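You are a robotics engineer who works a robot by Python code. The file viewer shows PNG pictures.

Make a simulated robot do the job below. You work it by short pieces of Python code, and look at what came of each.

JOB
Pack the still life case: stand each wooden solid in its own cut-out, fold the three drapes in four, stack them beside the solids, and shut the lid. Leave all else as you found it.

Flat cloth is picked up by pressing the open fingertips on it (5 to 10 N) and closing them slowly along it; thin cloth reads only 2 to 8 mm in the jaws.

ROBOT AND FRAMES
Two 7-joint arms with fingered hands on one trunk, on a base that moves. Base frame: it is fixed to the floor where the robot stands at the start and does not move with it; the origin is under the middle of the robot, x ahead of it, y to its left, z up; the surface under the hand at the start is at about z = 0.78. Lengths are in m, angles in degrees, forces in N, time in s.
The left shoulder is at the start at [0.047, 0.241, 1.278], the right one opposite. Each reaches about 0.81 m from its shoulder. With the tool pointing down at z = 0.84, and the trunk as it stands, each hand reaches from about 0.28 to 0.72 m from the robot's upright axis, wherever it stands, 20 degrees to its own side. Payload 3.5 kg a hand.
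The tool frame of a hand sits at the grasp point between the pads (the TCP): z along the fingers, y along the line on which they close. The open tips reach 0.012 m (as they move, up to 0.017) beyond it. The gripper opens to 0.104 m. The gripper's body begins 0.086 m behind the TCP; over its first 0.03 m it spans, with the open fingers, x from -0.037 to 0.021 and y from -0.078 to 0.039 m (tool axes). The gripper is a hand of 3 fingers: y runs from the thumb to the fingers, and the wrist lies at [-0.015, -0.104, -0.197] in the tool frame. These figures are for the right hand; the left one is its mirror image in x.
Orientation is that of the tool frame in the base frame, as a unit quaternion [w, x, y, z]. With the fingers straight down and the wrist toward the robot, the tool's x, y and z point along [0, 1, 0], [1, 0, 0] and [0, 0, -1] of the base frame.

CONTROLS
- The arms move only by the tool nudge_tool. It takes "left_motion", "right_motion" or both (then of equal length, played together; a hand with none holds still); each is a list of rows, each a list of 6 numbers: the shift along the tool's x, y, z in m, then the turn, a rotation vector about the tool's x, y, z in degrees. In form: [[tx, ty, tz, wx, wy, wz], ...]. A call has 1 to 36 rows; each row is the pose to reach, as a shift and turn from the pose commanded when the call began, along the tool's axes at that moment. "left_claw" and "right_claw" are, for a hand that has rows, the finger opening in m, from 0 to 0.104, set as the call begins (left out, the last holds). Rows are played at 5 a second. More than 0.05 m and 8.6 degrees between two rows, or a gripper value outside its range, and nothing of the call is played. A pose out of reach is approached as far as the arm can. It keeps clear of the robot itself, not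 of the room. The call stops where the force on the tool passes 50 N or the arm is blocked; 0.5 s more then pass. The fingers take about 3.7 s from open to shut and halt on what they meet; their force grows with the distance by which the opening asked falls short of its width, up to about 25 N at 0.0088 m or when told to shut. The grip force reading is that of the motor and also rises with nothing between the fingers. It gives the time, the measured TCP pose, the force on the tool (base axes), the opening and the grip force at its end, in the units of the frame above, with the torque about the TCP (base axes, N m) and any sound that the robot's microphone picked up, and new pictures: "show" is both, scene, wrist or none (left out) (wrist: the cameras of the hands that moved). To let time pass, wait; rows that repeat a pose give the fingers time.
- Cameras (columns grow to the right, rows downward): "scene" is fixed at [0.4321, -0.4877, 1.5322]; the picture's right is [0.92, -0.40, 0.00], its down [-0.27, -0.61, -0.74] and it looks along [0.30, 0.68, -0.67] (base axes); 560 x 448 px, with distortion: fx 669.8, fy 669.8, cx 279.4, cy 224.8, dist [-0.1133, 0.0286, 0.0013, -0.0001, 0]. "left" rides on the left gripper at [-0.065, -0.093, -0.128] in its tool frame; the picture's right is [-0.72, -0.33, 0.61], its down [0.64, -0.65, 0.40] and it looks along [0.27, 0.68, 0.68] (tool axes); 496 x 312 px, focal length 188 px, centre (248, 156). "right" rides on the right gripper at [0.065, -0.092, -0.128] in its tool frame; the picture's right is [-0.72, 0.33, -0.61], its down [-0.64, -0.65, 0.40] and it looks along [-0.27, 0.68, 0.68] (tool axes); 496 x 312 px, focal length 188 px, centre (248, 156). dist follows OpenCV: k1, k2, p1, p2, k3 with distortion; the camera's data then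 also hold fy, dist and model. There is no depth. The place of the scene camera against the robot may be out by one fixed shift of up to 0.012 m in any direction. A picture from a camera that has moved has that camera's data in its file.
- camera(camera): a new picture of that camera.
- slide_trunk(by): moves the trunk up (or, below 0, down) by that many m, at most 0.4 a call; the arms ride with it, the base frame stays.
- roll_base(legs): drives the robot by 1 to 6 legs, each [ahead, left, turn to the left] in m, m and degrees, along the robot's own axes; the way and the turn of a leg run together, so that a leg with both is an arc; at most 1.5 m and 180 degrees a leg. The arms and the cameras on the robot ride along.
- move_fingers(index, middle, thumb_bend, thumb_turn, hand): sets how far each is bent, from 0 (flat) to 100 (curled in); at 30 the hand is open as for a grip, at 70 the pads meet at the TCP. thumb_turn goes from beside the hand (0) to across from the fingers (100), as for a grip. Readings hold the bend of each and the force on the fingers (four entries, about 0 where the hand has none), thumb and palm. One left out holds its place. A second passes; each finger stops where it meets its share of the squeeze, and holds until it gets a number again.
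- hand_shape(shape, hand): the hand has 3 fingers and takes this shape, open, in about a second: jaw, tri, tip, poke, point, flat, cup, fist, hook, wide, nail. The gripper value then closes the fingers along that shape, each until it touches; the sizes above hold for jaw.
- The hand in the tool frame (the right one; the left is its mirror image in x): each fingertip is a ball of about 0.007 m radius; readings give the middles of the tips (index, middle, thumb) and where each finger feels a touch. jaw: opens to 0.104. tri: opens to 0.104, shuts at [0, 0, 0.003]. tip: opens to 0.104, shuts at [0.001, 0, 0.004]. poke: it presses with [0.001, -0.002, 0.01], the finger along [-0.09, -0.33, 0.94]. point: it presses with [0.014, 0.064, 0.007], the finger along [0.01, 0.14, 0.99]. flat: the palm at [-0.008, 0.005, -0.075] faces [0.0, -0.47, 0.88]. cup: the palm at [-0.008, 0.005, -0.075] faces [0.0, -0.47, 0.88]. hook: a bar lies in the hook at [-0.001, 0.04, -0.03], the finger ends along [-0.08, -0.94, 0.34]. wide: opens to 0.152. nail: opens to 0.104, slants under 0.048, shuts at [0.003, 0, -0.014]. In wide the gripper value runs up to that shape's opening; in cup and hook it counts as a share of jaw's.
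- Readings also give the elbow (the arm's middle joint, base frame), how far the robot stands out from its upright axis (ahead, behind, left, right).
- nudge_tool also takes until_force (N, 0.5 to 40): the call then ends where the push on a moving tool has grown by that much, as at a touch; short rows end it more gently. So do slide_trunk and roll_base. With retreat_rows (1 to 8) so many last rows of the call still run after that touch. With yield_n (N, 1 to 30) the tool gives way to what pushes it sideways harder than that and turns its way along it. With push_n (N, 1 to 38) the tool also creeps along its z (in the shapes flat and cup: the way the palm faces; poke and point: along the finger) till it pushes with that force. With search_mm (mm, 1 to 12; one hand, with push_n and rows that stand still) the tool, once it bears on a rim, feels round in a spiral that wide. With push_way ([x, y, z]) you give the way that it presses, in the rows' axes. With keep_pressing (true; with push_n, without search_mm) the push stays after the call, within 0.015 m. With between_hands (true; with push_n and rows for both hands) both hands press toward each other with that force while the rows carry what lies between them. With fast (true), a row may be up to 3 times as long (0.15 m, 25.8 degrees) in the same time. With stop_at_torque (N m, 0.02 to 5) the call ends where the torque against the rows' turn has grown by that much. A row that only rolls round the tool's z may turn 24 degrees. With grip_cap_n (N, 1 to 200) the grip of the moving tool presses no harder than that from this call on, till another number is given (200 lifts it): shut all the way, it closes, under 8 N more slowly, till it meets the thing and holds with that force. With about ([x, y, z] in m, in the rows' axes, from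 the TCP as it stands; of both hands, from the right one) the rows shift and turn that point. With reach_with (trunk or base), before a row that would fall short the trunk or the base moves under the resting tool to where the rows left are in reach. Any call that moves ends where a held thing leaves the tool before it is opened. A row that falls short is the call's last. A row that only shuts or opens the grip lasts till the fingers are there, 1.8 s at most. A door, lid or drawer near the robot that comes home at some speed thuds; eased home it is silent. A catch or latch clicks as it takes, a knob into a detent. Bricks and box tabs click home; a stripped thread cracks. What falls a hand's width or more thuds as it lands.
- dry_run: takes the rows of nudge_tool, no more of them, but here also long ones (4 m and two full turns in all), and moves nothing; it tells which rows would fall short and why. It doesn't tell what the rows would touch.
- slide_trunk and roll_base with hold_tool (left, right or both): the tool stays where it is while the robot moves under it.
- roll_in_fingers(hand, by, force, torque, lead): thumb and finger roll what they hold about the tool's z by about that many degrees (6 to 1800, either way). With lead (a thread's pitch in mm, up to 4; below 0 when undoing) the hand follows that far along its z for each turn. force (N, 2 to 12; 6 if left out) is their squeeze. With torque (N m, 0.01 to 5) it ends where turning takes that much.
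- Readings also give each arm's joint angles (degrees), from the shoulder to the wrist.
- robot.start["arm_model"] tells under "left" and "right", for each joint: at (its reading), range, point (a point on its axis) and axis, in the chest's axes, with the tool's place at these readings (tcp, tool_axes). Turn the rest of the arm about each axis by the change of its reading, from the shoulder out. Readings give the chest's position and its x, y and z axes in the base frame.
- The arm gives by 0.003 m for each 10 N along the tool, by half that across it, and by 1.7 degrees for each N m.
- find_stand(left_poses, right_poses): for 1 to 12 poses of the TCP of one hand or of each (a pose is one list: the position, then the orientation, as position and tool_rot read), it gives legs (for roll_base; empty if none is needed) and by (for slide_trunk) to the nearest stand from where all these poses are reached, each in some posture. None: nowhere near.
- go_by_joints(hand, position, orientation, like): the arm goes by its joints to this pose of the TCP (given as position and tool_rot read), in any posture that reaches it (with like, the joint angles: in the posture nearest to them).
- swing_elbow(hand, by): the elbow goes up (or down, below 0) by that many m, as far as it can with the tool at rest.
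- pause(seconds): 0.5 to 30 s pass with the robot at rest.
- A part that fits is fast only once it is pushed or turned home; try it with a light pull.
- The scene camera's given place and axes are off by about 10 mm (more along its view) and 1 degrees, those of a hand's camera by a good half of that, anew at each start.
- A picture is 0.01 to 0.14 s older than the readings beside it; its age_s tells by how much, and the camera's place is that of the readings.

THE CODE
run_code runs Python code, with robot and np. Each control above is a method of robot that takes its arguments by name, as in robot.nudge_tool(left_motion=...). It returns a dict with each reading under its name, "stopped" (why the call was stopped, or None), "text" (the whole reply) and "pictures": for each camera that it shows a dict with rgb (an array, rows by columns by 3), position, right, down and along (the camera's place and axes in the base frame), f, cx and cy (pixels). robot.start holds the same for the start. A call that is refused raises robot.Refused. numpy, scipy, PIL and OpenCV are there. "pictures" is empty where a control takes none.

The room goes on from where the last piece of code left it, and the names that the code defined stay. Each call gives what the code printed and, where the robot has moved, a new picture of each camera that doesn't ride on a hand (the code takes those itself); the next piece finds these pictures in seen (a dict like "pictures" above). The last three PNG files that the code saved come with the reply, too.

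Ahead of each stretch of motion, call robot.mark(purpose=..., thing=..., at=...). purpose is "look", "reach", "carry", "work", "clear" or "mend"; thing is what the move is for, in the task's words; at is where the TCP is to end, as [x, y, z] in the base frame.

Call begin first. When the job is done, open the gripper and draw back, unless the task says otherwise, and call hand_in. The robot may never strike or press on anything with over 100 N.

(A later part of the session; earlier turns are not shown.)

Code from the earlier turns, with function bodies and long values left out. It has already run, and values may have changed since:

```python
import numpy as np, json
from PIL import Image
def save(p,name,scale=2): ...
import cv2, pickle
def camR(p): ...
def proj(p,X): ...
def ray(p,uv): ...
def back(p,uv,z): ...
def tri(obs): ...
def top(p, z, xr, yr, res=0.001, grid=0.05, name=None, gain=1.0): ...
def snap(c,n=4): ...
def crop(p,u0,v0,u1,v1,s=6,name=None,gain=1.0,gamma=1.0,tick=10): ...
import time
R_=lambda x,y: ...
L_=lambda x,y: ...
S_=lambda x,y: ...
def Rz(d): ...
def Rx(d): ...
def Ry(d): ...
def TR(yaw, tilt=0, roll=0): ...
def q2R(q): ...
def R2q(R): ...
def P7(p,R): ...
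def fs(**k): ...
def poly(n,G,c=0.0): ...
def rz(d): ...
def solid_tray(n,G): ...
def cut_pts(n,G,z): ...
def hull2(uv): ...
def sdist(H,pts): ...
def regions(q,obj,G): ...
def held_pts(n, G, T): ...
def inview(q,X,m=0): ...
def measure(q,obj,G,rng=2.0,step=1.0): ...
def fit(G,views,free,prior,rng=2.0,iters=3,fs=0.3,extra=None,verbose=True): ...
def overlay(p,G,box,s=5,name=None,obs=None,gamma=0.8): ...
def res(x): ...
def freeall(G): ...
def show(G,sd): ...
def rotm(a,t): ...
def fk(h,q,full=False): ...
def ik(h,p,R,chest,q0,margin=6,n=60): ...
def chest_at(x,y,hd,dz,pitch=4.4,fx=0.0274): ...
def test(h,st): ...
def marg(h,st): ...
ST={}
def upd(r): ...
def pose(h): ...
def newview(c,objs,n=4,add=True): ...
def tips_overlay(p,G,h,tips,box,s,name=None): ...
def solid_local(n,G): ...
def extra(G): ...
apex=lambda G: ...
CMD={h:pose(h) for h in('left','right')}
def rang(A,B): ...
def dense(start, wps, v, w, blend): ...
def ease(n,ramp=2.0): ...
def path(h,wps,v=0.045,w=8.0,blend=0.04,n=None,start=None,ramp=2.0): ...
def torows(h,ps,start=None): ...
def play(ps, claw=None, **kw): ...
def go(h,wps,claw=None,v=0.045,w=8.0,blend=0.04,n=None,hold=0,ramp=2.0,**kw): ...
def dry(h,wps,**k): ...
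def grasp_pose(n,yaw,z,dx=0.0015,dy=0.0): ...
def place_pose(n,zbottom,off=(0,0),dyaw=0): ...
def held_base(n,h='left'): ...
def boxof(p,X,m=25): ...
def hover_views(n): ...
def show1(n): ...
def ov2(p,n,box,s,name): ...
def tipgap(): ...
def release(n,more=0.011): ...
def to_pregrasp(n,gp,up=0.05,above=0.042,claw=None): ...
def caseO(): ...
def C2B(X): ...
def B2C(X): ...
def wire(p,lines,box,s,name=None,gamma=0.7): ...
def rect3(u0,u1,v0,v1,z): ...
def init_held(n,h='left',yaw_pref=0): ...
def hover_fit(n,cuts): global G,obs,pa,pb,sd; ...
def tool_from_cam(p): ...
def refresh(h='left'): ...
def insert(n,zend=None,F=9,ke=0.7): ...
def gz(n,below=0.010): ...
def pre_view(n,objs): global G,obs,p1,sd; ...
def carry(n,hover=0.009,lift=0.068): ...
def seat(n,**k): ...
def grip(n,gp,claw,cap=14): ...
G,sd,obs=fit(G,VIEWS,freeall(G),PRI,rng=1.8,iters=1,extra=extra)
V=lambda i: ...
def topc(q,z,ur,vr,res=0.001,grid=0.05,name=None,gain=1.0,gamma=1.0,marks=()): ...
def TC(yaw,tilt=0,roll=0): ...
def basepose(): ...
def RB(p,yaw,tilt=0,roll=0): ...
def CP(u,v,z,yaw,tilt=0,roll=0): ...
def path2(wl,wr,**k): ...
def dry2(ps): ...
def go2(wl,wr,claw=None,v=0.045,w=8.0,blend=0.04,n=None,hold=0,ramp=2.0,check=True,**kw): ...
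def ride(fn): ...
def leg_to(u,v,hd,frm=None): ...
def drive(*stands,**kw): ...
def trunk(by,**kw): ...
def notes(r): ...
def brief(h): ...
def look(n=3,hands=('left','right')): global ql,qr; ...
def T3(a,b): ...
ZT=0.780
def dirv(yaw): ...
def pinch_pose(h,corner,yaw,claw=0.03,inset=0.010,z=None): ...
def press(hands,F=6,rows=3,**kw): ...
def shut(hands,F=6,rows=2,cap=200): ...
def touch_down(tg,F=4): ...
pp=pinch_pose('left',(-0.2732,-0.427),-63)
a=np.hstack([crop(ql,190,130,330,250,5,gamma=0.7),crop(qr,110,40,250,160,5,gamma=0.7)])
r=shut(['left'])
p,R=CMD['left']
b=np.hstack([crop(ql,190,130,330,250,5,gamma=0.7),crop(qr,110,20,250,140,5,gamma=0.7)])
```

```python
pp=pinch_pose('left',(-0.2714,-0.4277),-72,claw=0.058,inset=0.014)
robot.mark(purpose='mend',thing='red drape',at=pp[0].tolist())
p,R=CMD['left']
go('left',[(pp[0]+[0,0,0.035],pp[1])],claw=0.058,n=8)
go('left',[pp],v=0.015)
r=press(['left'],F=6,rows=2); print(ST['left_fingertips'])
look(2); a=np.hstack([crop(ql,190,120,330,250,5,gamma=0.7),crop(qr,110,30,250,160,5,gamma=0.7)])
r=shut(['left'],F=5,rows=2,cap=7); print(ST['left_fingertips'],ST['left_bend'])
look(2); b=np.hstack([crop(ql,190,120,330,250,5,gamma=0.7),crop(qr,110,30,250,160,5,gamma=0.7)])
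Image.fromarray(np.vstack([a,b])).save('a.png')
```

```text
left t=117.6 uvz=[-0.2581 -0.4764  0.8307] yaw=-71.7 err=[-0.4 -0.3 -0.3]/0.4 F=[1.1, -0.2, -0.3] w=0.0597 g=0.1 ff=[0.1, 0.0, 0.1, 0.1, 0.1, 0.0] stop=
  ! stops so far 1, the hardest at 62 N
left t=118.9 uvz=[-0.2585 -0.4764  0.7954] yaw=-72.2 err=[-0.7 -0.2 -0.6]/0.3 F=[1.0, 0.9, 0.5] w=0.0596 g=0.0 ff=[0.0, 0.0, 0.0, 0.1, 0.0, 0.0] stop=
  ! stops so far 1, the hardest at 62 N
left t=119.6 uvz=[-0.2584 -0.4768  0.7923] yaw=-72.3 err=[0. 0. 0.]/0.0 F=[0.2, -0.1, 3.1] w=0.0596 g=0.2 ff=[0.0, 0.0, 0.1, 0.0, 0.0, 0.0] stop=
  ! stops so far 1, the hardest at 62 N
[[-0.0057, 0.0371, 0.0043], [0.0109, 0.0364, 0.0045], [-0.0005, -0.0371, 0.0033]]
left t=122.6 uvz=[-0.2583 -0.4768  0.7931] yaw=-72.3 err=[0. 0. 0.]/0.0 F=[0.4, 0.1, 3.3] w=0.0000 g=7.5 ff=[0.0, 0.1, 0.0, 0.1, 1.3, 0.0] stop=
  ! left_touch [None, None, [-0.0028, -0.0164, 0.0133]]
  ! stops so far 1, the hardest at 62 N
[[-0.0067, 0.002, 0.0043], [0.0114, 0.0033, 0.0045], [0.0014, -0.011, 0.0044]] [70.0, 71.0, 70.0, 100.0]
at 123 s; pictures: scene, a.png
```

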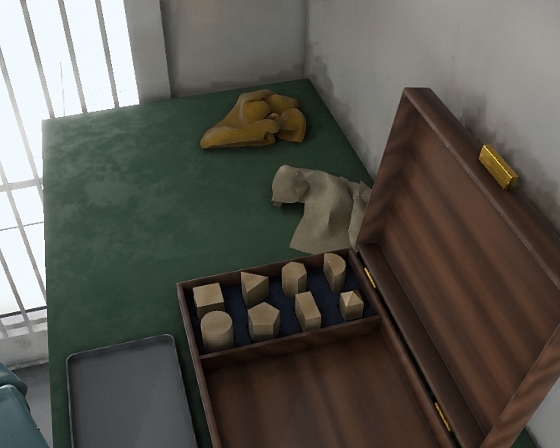

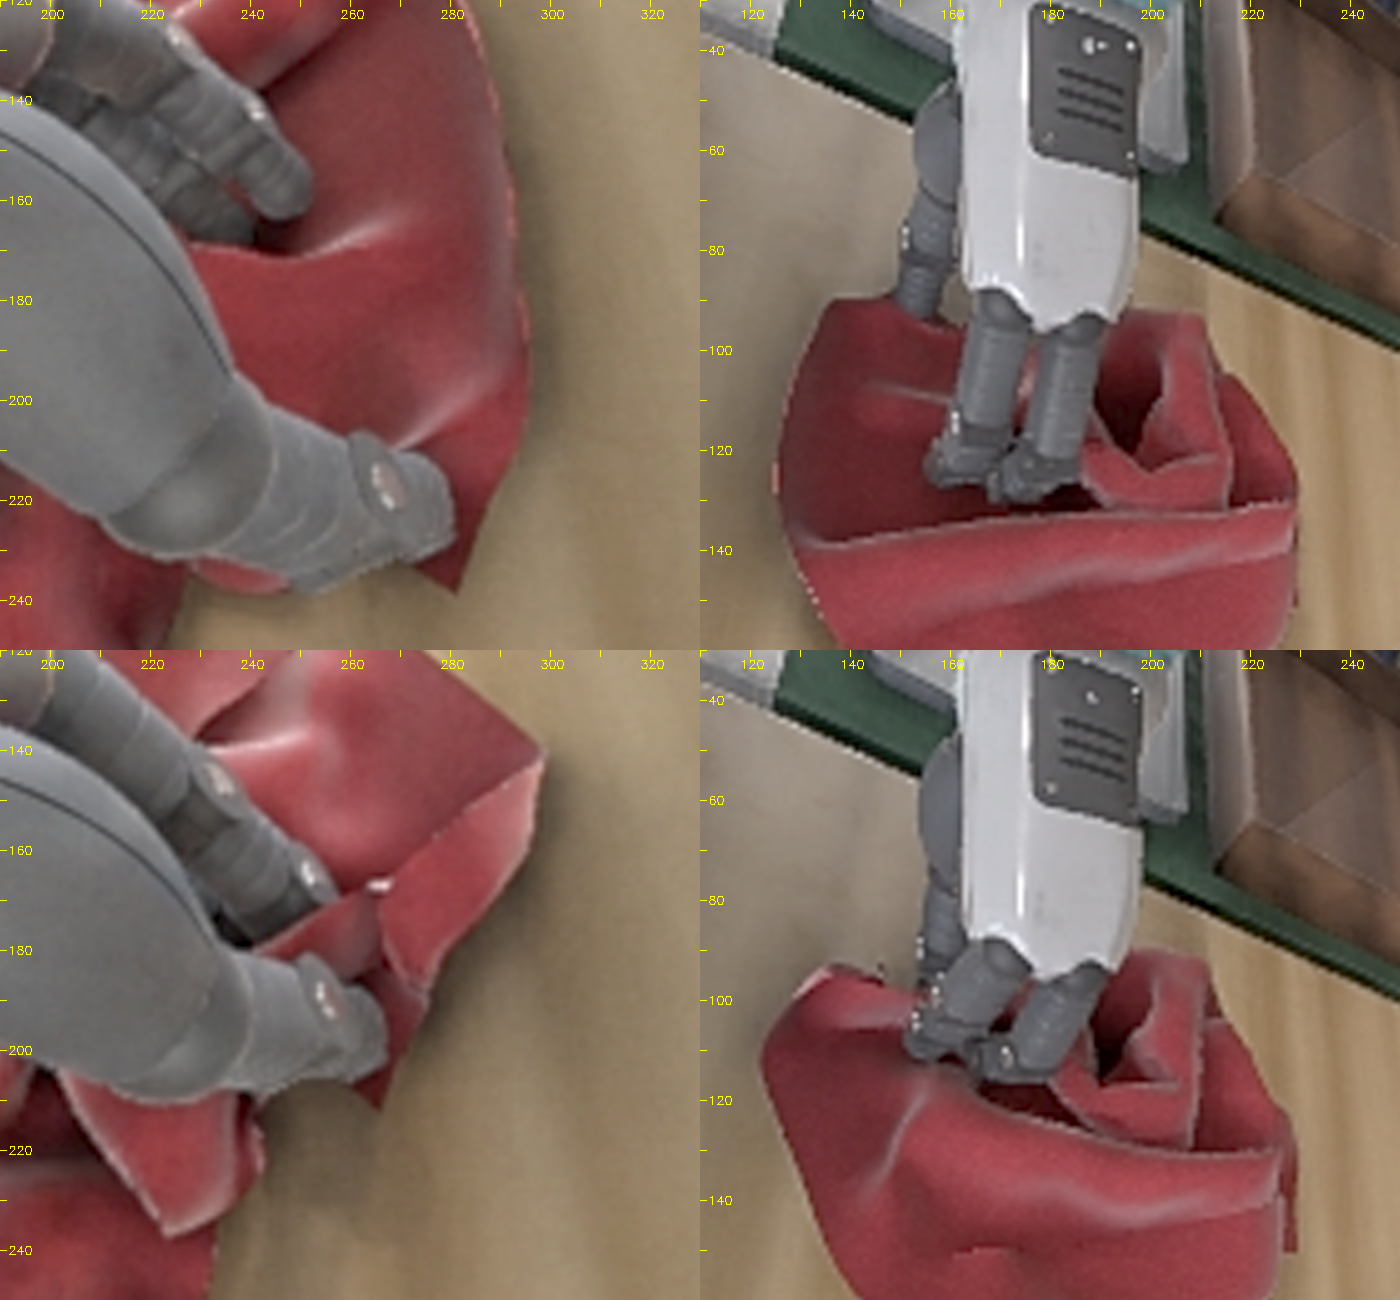

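```python
_notes=notes
def notes(r): _notes({k:v for k,v in r.items() if k!='stops so far'}|{'text':'\n'.join(l for l in r['text'].split('\n') if not l.startswith('stops so far') or r['stopped'])})
p,R=CMD['left']; tg=CP(-0.20,-0.48,1.18,-50)
robot.mark(purpose='carry',thing='red drape',at=tg[0].tolist())
dry('left',[(p+[0,0,0.08],R),tg],v=0.035)
go('left',[(p+[0,0,0.08],R),tg],v=0.035,hold=2); print(ST['left_fingertips'])
look(3); crop(ql,0,0,496,312,3,'a.png',gamma=0.8);crop(qr,0,0,496,312,3,'b.png',gamma=0.8);
```

```text
14 rows: every row is in reach
left fingertips at the last pose, as now bent (base frame): [[0.394, -0.352, 1.175], [0.409, -0.342, 1.175], [0.392, -0.336, 1.175]]
left t=126.6 uvz=[-0.2015 -0.4798  1.1793] yaw=-49.8 err=[-1.4  0.4 -0.7]/0.4 F=[0.4, 0.5, -0.7] w=0.0000 g=6.8 ff=[0.0, 0.0, 0.0, 0.0, 0.1, 0.0] stop=
[[-0.0067, 0.002, 0.0043], [0.0122, 0.0032, 0.0037], [0.0014, -0.011, 0.0044]]
at 129 s; pictures: scene, a.png, b.png
```

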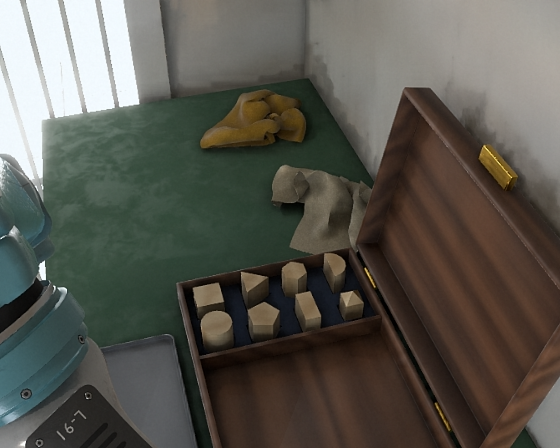

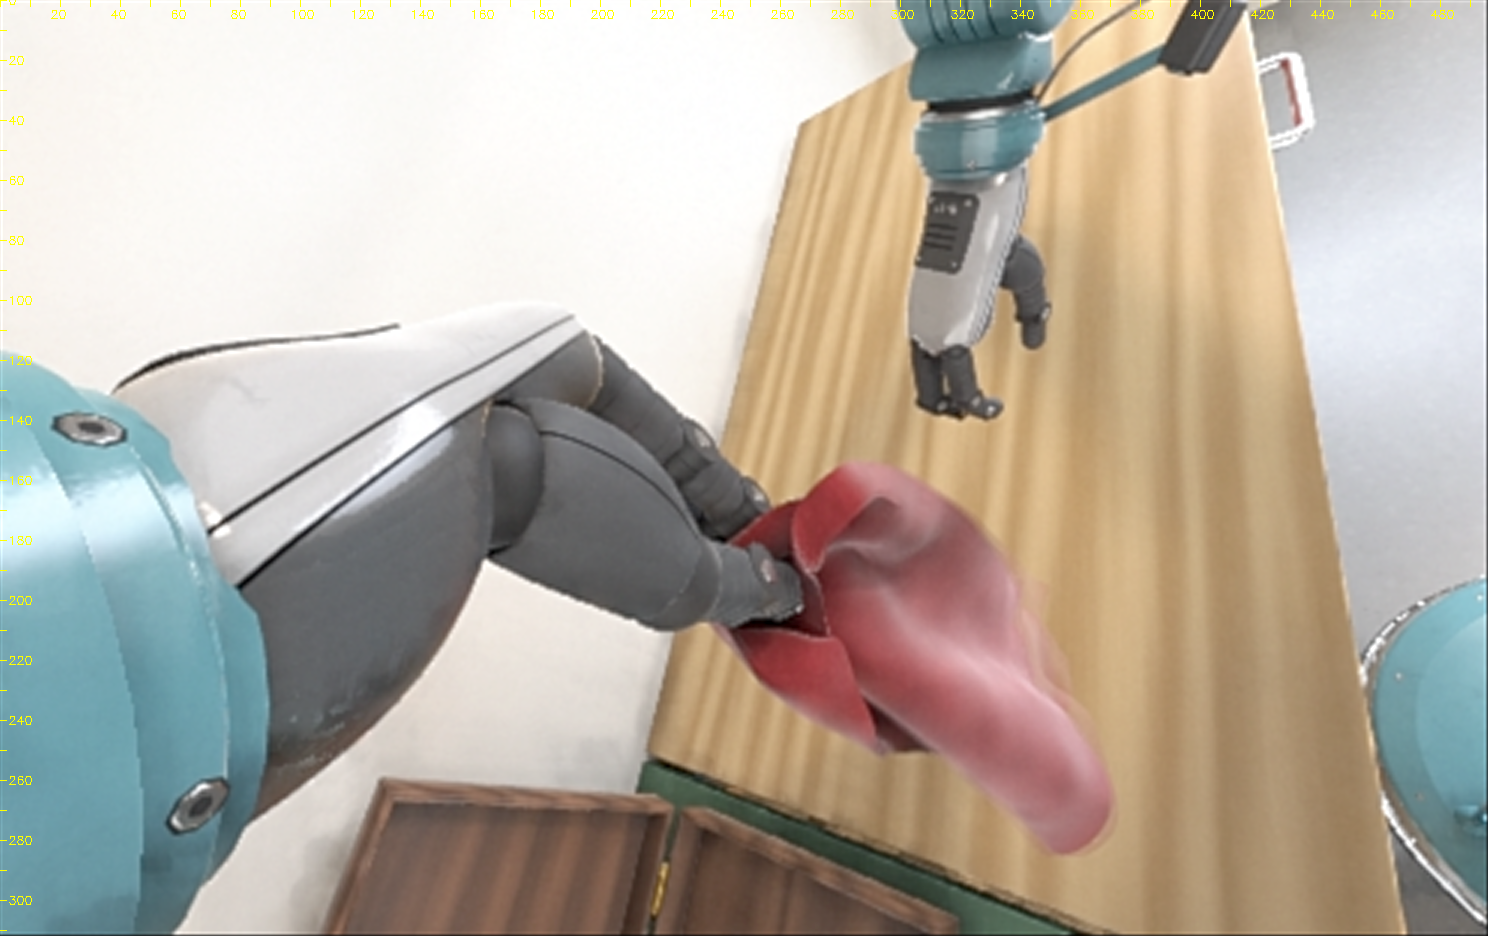

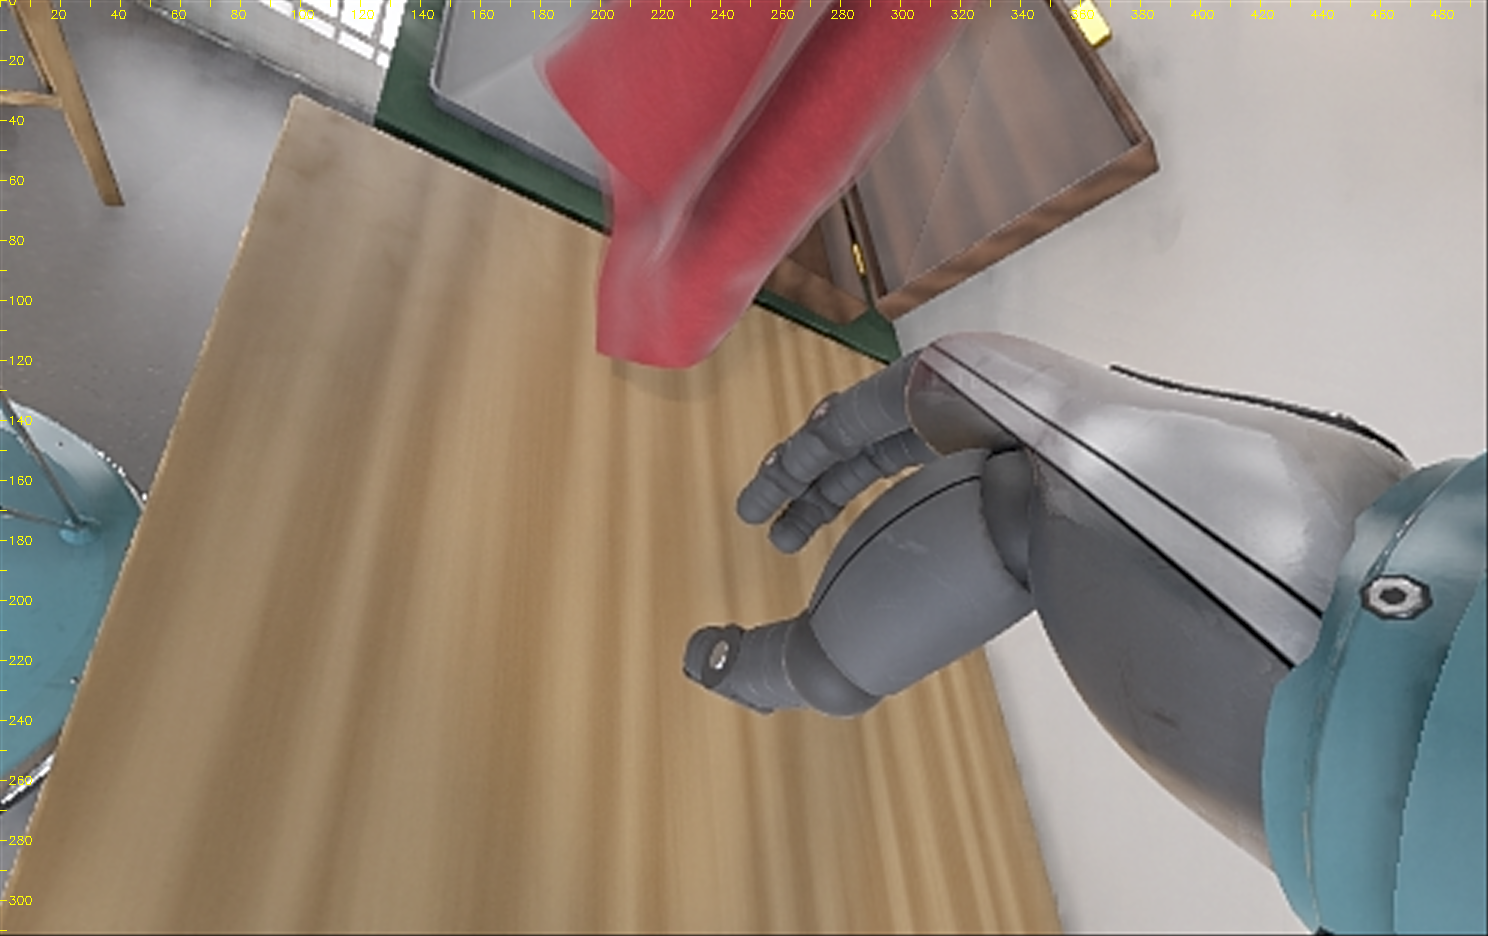

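```python
look(1); crop(ql,200,110,420,312,5,'a.png',gamma=0.8);crop(qr,140,0,360,160,6,'b.png',gamma=0.7)
a=qr['rgb'].astype(int); time.sleep(0.3); look(1); print(np.abs(qr['rgb'].astype(int)-a)[:130,170:320].mean())
```

```text
1.2117264957264957
at 131 s; pictures: a.png, b.png
```

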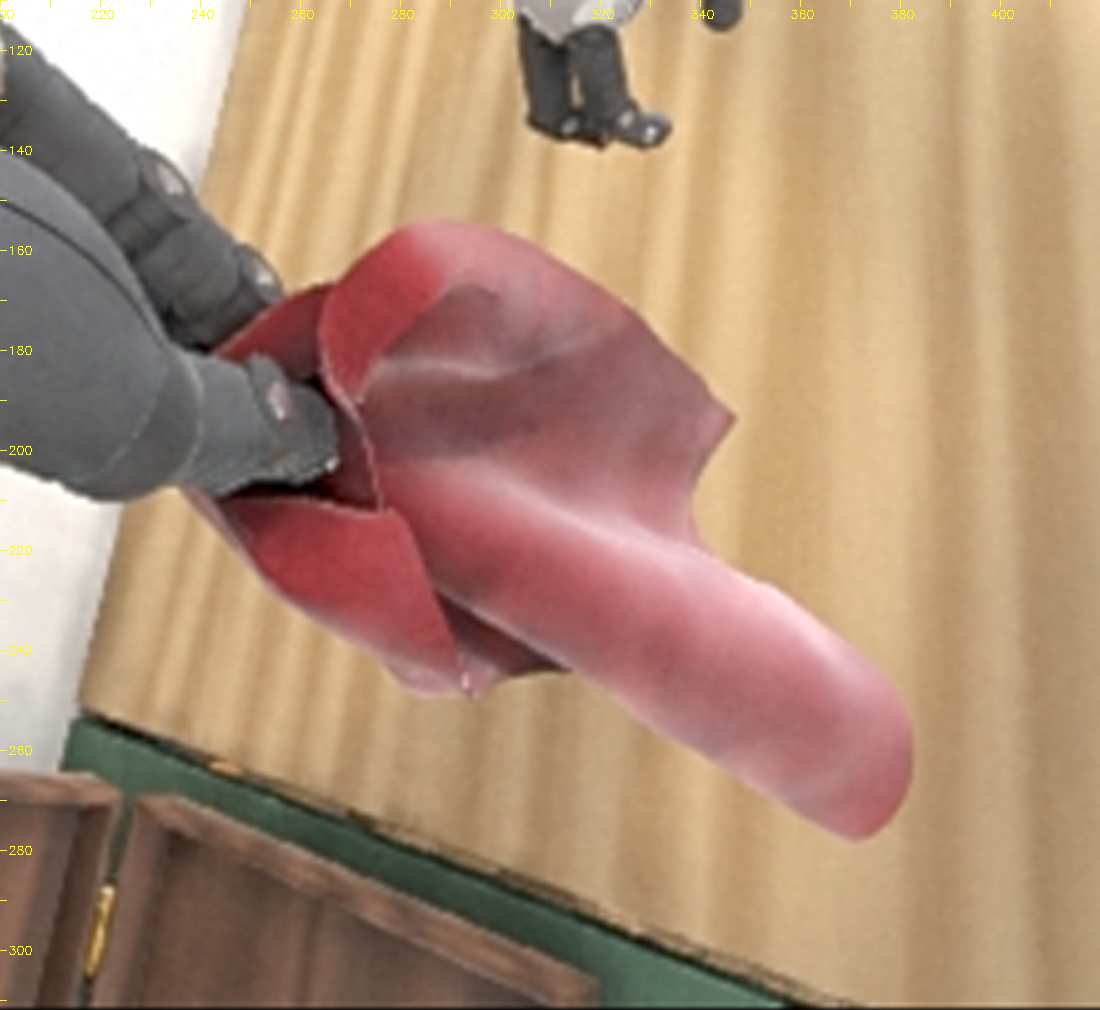

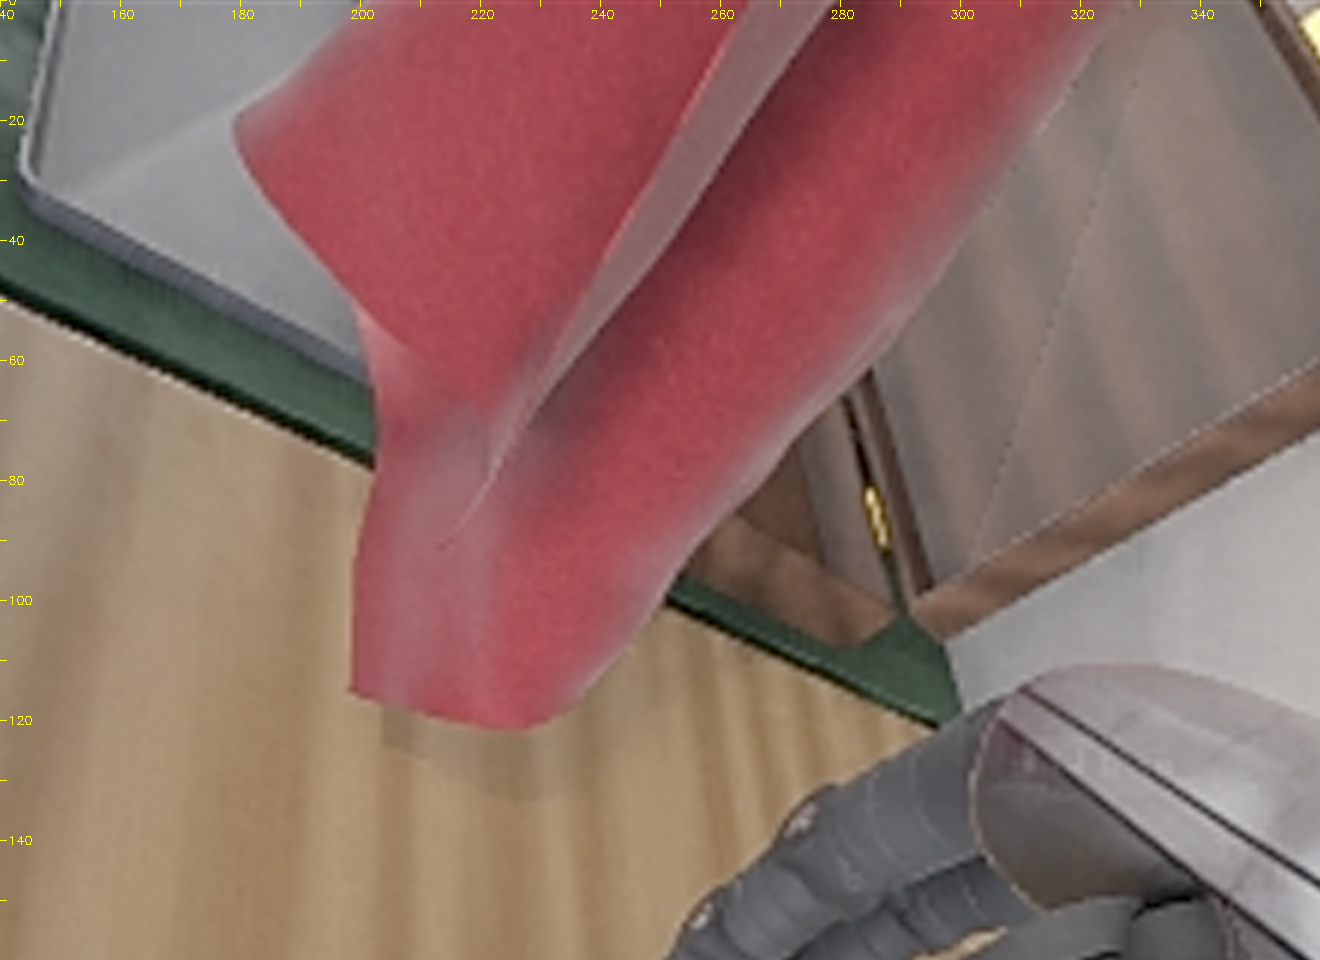

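```python
look(4)
print(T3((347,193),(213,92)));print(T3((347,193),(198,115.5)));print(T3((373,277),(179,21)))
def epi(qa,uv,qb,box,s,zs,name=None,gamma=0.7,im=None):
    o=crop(qb,*box,s,None,gamma=gamma) if im is None else im
    for z in zs:
        X=back(qa,uv,z); w=(proj(qb,X)-box[:2])*s
        if np.abs(w).max()<5000: cv2.circle(o,tuple(int(a) for a in w),2,(0,255,0),-1); cv2.putText(o,'%.2f'%z,(int(w[0])+3,int(w[1])),0,0.35,(0,255,0),1)
    if name: Image.fromarray(o).save(name)
    return o
box=(170,0,300,130)
o=epi(ql,(347,193),qr,box,10,np.arange(0.8,1.0,0.01),'a.png')
def enh(q,box,s,name):
    im=q['rgb'].astype(np.float32); g=im[...,1]; hp=g-cv2.GaussianBlur(g,(0,0),3); o=np.clip(128+hp*8,0,255).astype(np.uint8)
    return crop(np.dstack([o]*3),*box,s,name)
enh(qr,box,10,'b.png');enh(ql,(230,140,400,290),8,'c.png');
```

```text
(array([-0.2221, -0.539 ,  0.928 ]), array([0.1, 0. , 0.1, 0. ]))
(array([-0.2174, -0.5485,  0.8852]), array([3. , 0.8, 3.9, 1.2]))
(array([-0.2631, -0.4113,  0.9155]), array([3.8, 1.3, 3.3, 1.7]))
at 131 s; pictures: a.png, b.png, c.png
```

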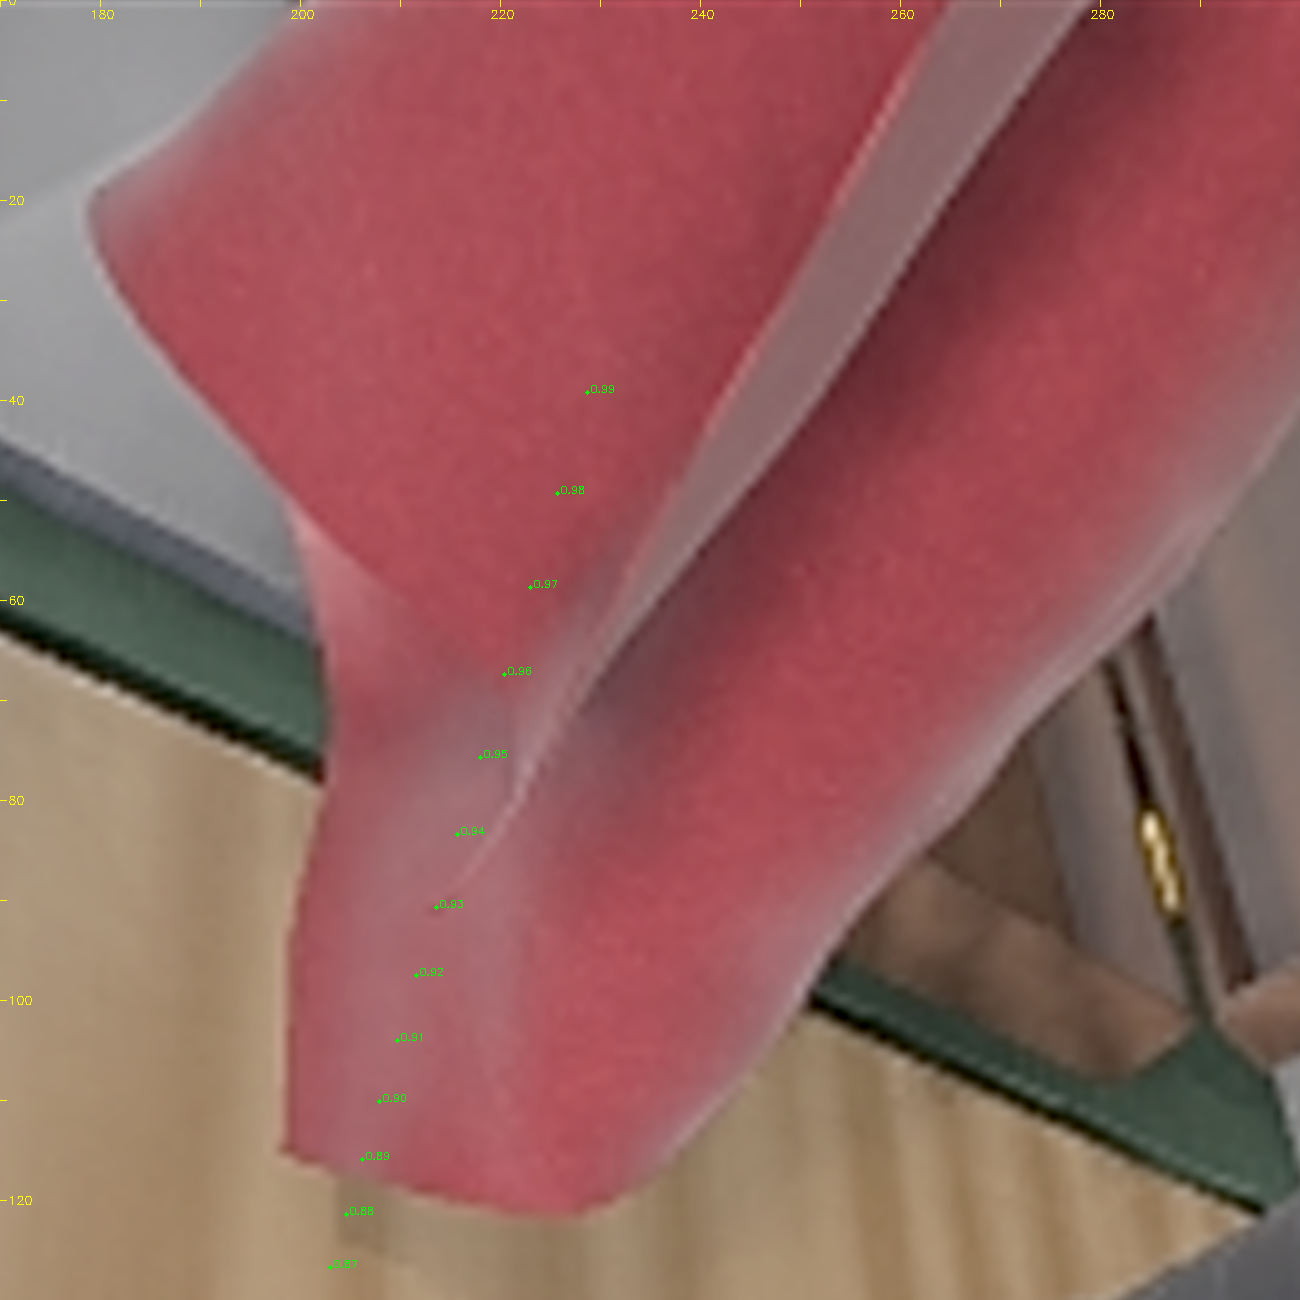

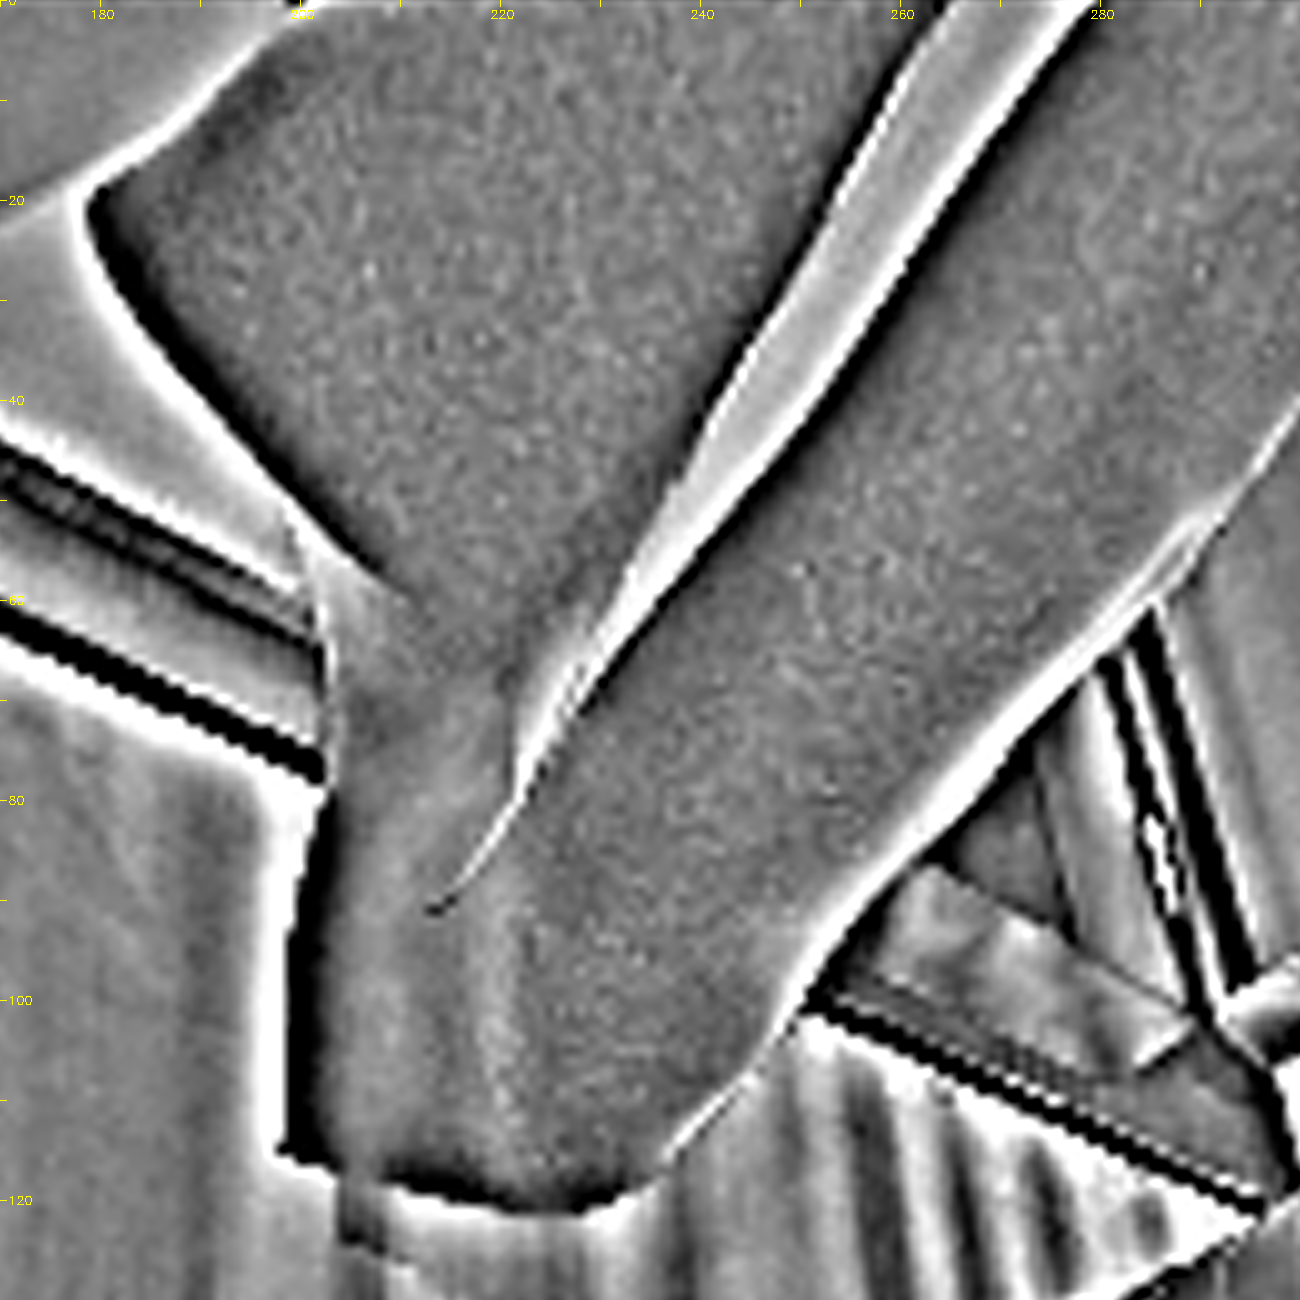

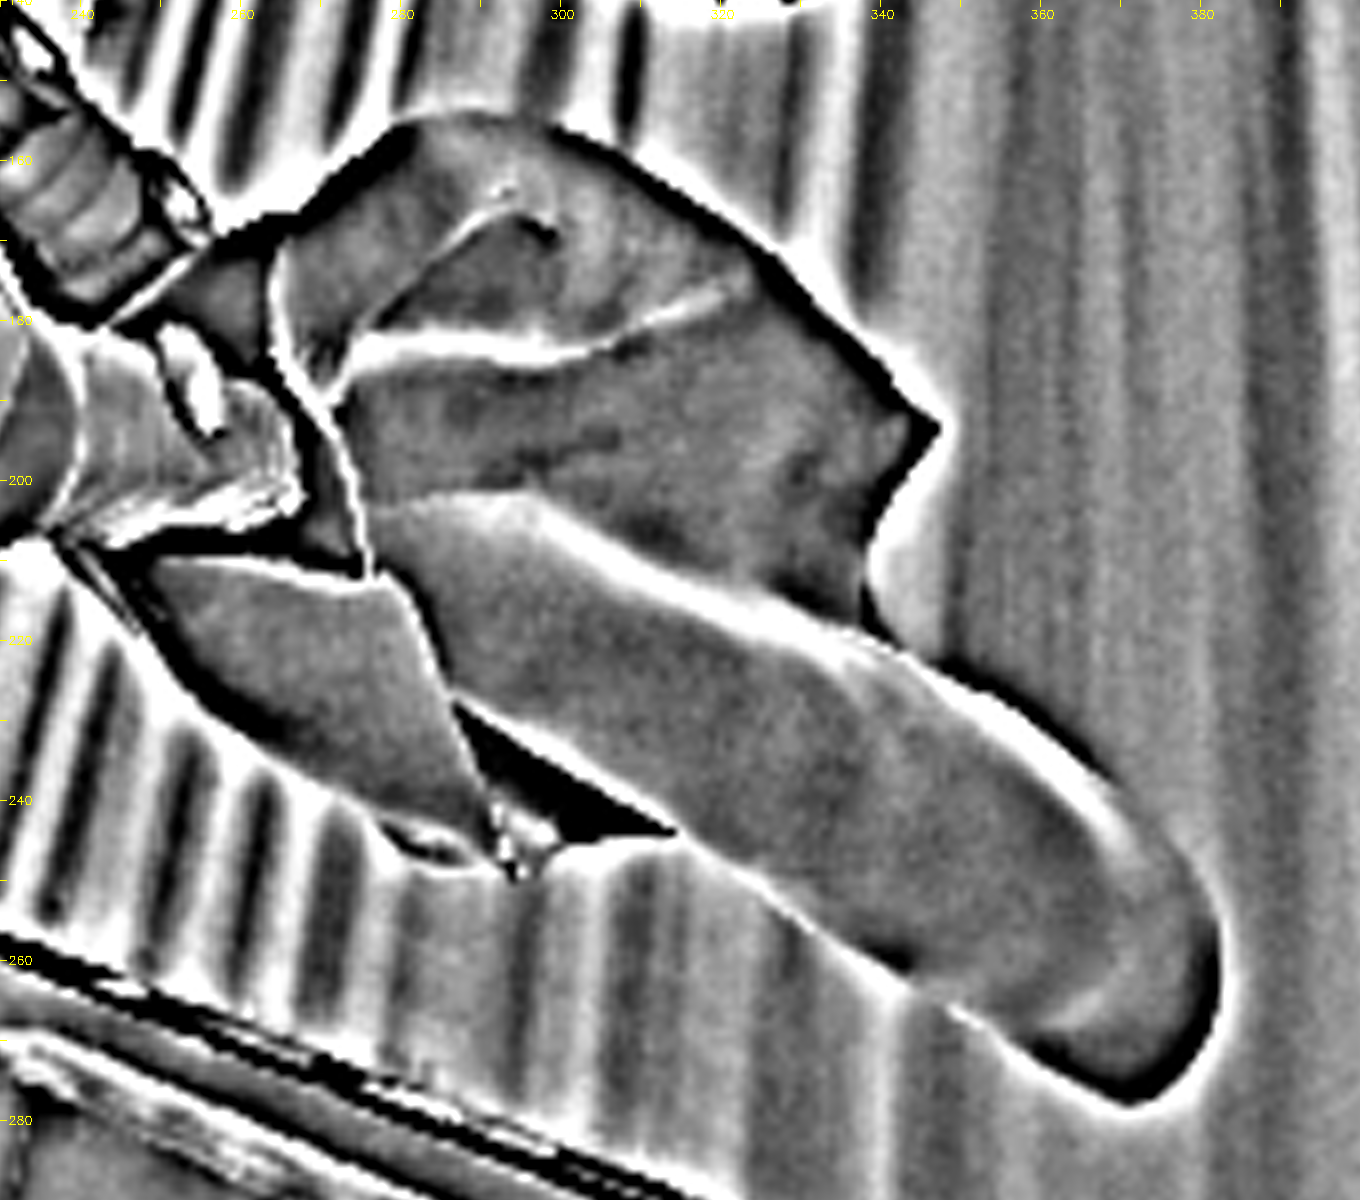

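```python
def curve3(qa,A,qb,Bp):
    Bp=np.array(Bp,float); D=np.vstack([np.linspace(a,b,60) for a,b in zip(Bp,Bp[1:])]); out=[]
    for uv in A:
        best=min(((np.abs(np.array(e)).sum(),X) for X,e in (tri([(qa,uv),(qb,w)]) for w in D)),key=lambda t:t[0]); out.append(np.r_[B2C(best[1]),best[0]])
    return np.array(out).round(4)
print(curve3(ql,[(347,193),(342,188.5),(337,184),(330,177),(323,171)],qr,[(213,91.5),(217,88),(222,80),(230,68),(250,43),(278,0)]))
print(curve3(ql,[(343,199),(339.5,206),(338,212),(339,218)],qr,[(213,91.5),(216,80),(216,68),(208,58),(200,51),(179,21)]))
print(B2C(qr['position']),B2C(ql['position']))
for z in (0.80,0.82,0.84): print(z,B2C(back(qr,np.array([(198,115.5),(228,121),(250,100)]),z)).round(3).tolist())
```

```text
[[-0.2223 -0.5386  0.9293  0.    ]
 [-0.2225 -0.5373  0.964   0.    ]
 [-0.2222 -0.5366  0.9926  0.    ]
 [-0.2235 -0.5352  1.0323  0.    ]
 [-0.2225 -0.5366  1.0504  8.    ]]
[[-0.2152 -0.5285  0.9197  3.4   ]
 [-0.2078 -0.5164  0.9092  5.1   ]
 [-0.2028 -0.5061  0.9001  4.6   ]
 [-0.2003 -0.4966  0.8915  0.8   ]]
[-0.31726941 -0.72283034  1.09076601] [-0.31263694 -0.44188558  1.30799529]
0.8 [[-0.184, -0.477, 0.8], [-0.111, -0.464, 0.8], [-0.032, -0.364, 0.8]]
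0.82 [[-0.194, -0.494, 0.82], [-0.125, -0.482, 0.82], [-0.051, -0.389, 0.82]]
0.84 [[-0.203, -0.51, 0.84], [-0.14, -0.499, 0.84], [-0.071, -0.414, 0.84]]
at 131 s; pictures: none, as the robot has not moved
```

```python
def Rzy(z,y):
    # tool axes from directions given in the table's frame
    z=np.array(z,float);z/=np.linalg.norm(z);y=np.array(y,float);y-=z*(y@z);y/=np.linalg.norm(y)
    return rz(G['cyaw'])@np.stack([np.cross(y,z),y,z],1)
Rg=Rzy((0.36,0.93,0),(0.93,-0.36,0)); Bc=np.array([-0.2223,-0.5386,0.929])
gpos=C2B(Bc+[0,0,0.022])+Rg[:,2]*0.016
robot.mark(purpose='reach',thing='red drape',at=gpos.tolist())
w=[(gpos-Rg[:,2]*0.11,Rg,0.02),(gpos-Rg[:,2]*0.07,Rg)]
dry('right',w+[(gpos,Rg)])
go('right',w,claw=0.055); print(ST['right_joint angles'])
look(2); crop(ql,200,60,420,290,5,'a.png',gamma=0.8);crop(qr,100,40,400,312,4,'b.png',gamma=0.7);print(proj(qr,C2B(Bc)),proj(ql,C2B(Bc)))
```

```text
19 rows: right hand would fall short: row 19 (row 19: the arm would meet the robot's body; short by 0.004 m and 0.0 degrees; another posture of the arm reaches the last pose; with reach_with the robot looks for a place from which the rows are in reach)
right fingertips at the last pose, as now bent (base frame): [[0.406, -0.399, 0.954], [0.406, -0.399, 0.937], [0.358, -0.371, 0.948]]
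right t=134.5 uvz=[-0.2401 -0.5873  0.9478] yaw=-23.4 err=[ 1.9  1.4 -3.2]/2.4 F=[-4.2, 4.4, 4.4] w=0.0543 g=0.2 ff=[0.1, 0.0, 0.1, 0.0, 0.1, 0.0] stop=
[-14.3, 9.8, -19.0, 133.9, -154.7, 19.8, -113.9]
[232.66375074 214.01349015] [347.03067502 193.09779913]
at 135 s; pictures: scene, a.png, b.png
```

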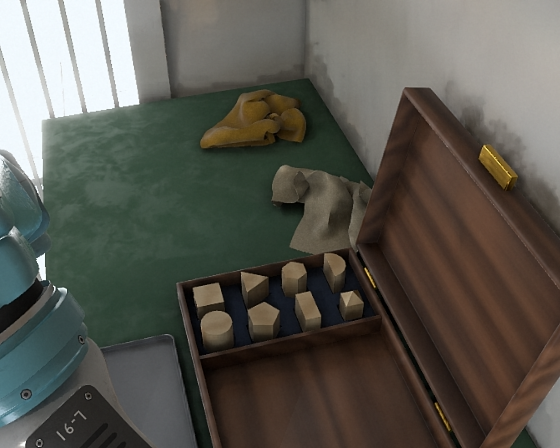

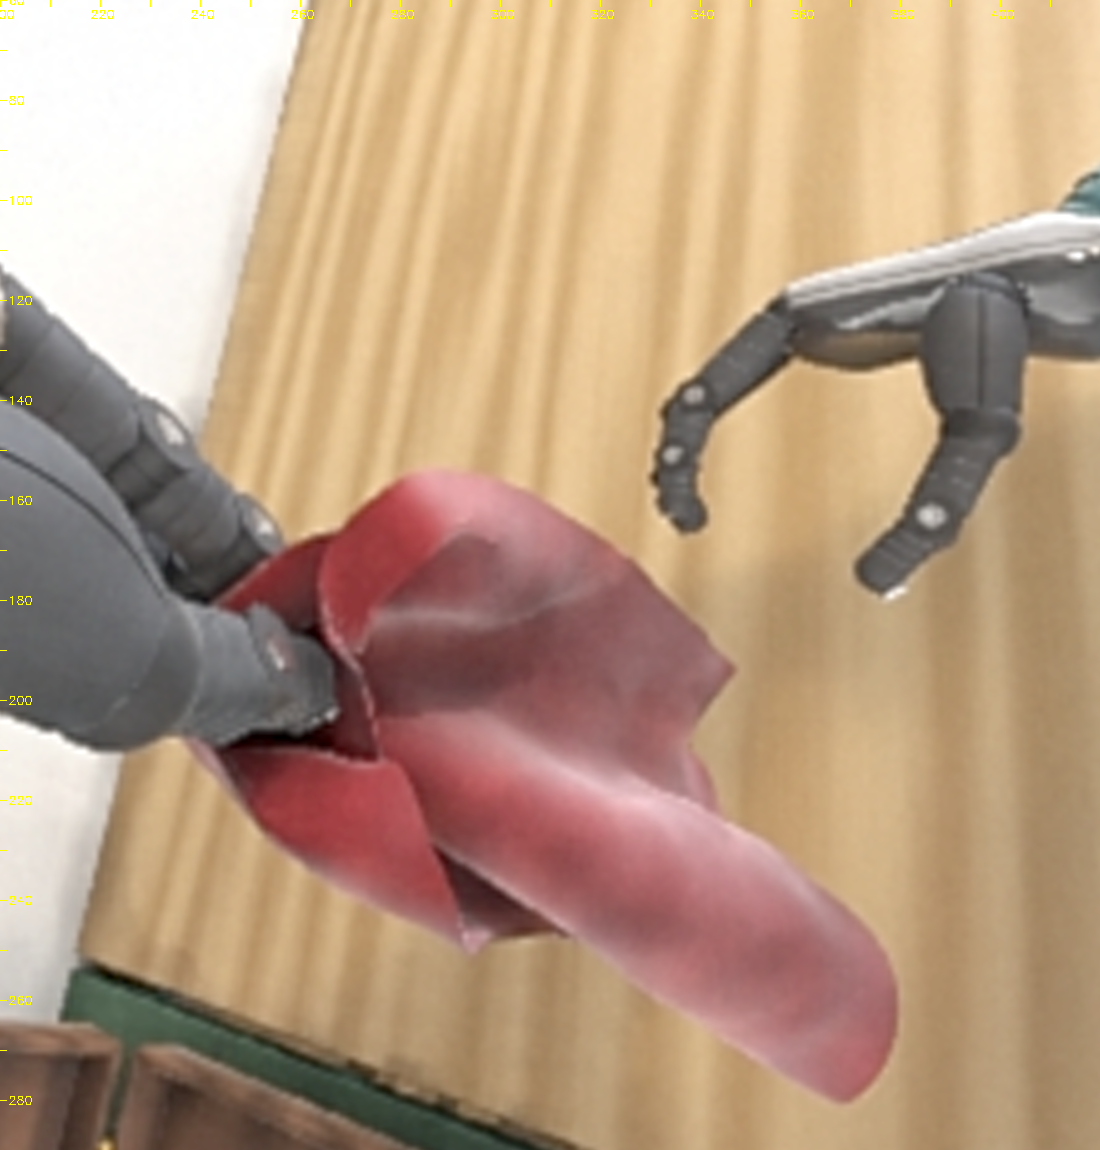

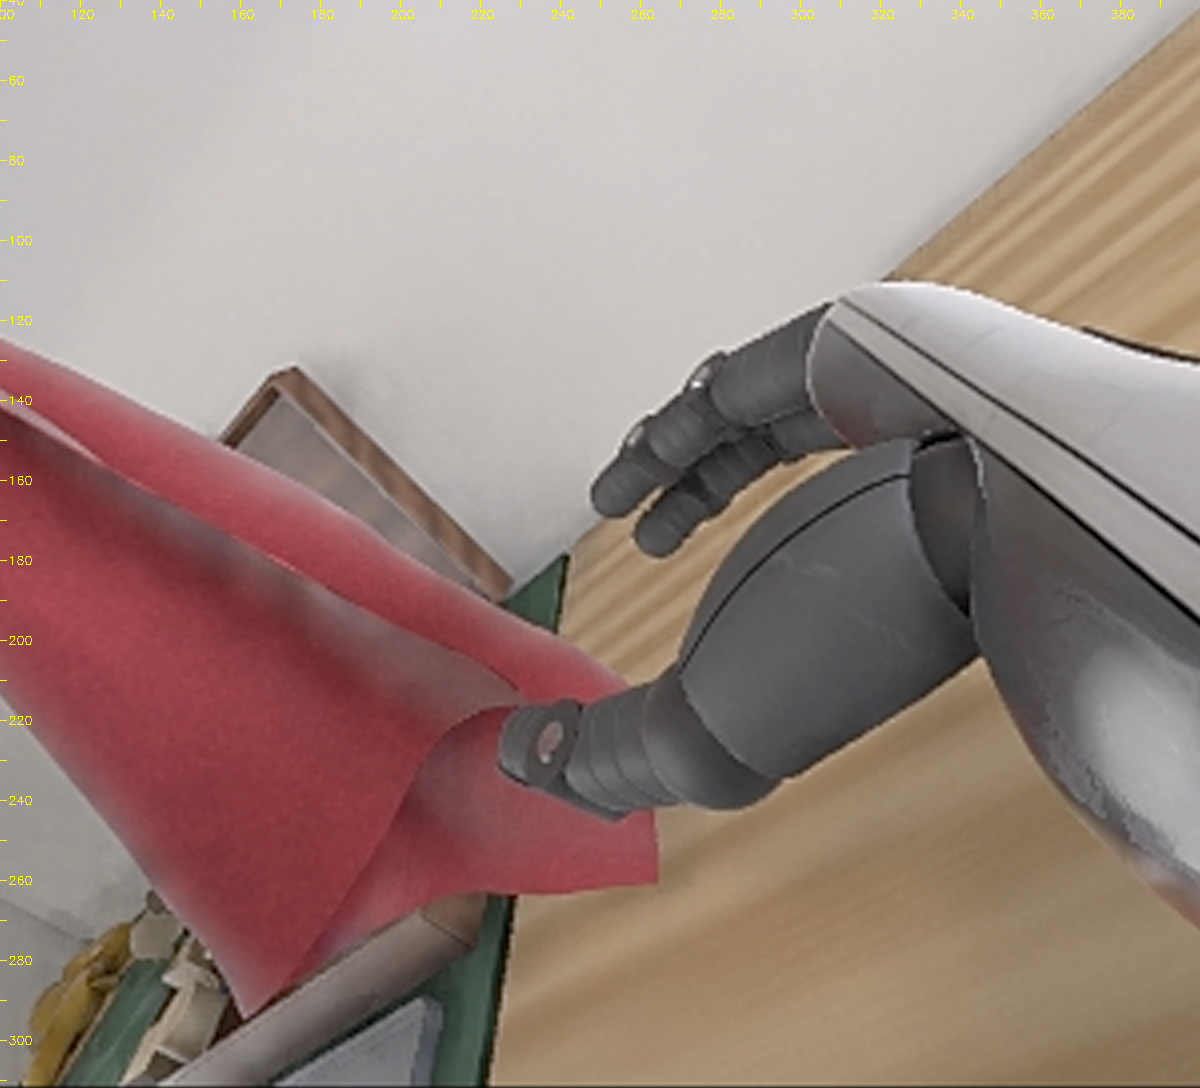

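```python
print(ST['right_elbow'],B2C(ST['right_elbow']),ST['right_wrist_torque'])
r=upd(robot.pause(seconds=0.5)); brief('right'); print(r.get('right_mean force'),ST['right_wrist_torque'],ST['right_joint angles'])
dry('right',[(gpos,Rg)],v=0.02)
look(2); print(T3((347,193),(232.5,214)))
```

```text
[-0.113, -0.627, 0.873] [-0.66853812 -0.82742926  0.873     ] [-0.33, 0.65, -0.91]
right t=135.1 uvz=[-0.2397 -0.5875  0.9483] yaw=-23.4 err=[ 2.2  1.1 -2.7]/2.4 F=[-4.5, 4.2, 4.5] w=0.0543 g=0.1 ff=[0.1, 0.0, 0.0, 0.1, 0.0, 0.1] stop=
[-4.37, 4.28, 4.37] [-0.33, 0.66, -0.91] [-14.2, 9.8, -19.0, 134.0, -154.7, 20.0, -113.8]
6 rows: right hand would fall short: row 6 (row 6: the arm would meet the robot's body; short by 0.004 m and 0.0 degrees; another posture of the arm reaches the last pose; with reach_with the robot looks for a place from which the rows are in reach)
right fingertips at the last pose, as now bent (base frame): [[0.412, -0.403, 0.954], [0.412, -0.403, 0.937], [0.352, -0.368, 0.948]]
(array([-0.2222, -0.5386,  0.9294]), array([-0. , -0. , -0. ,  0.1]))
at 135 s; pictures: scene
```

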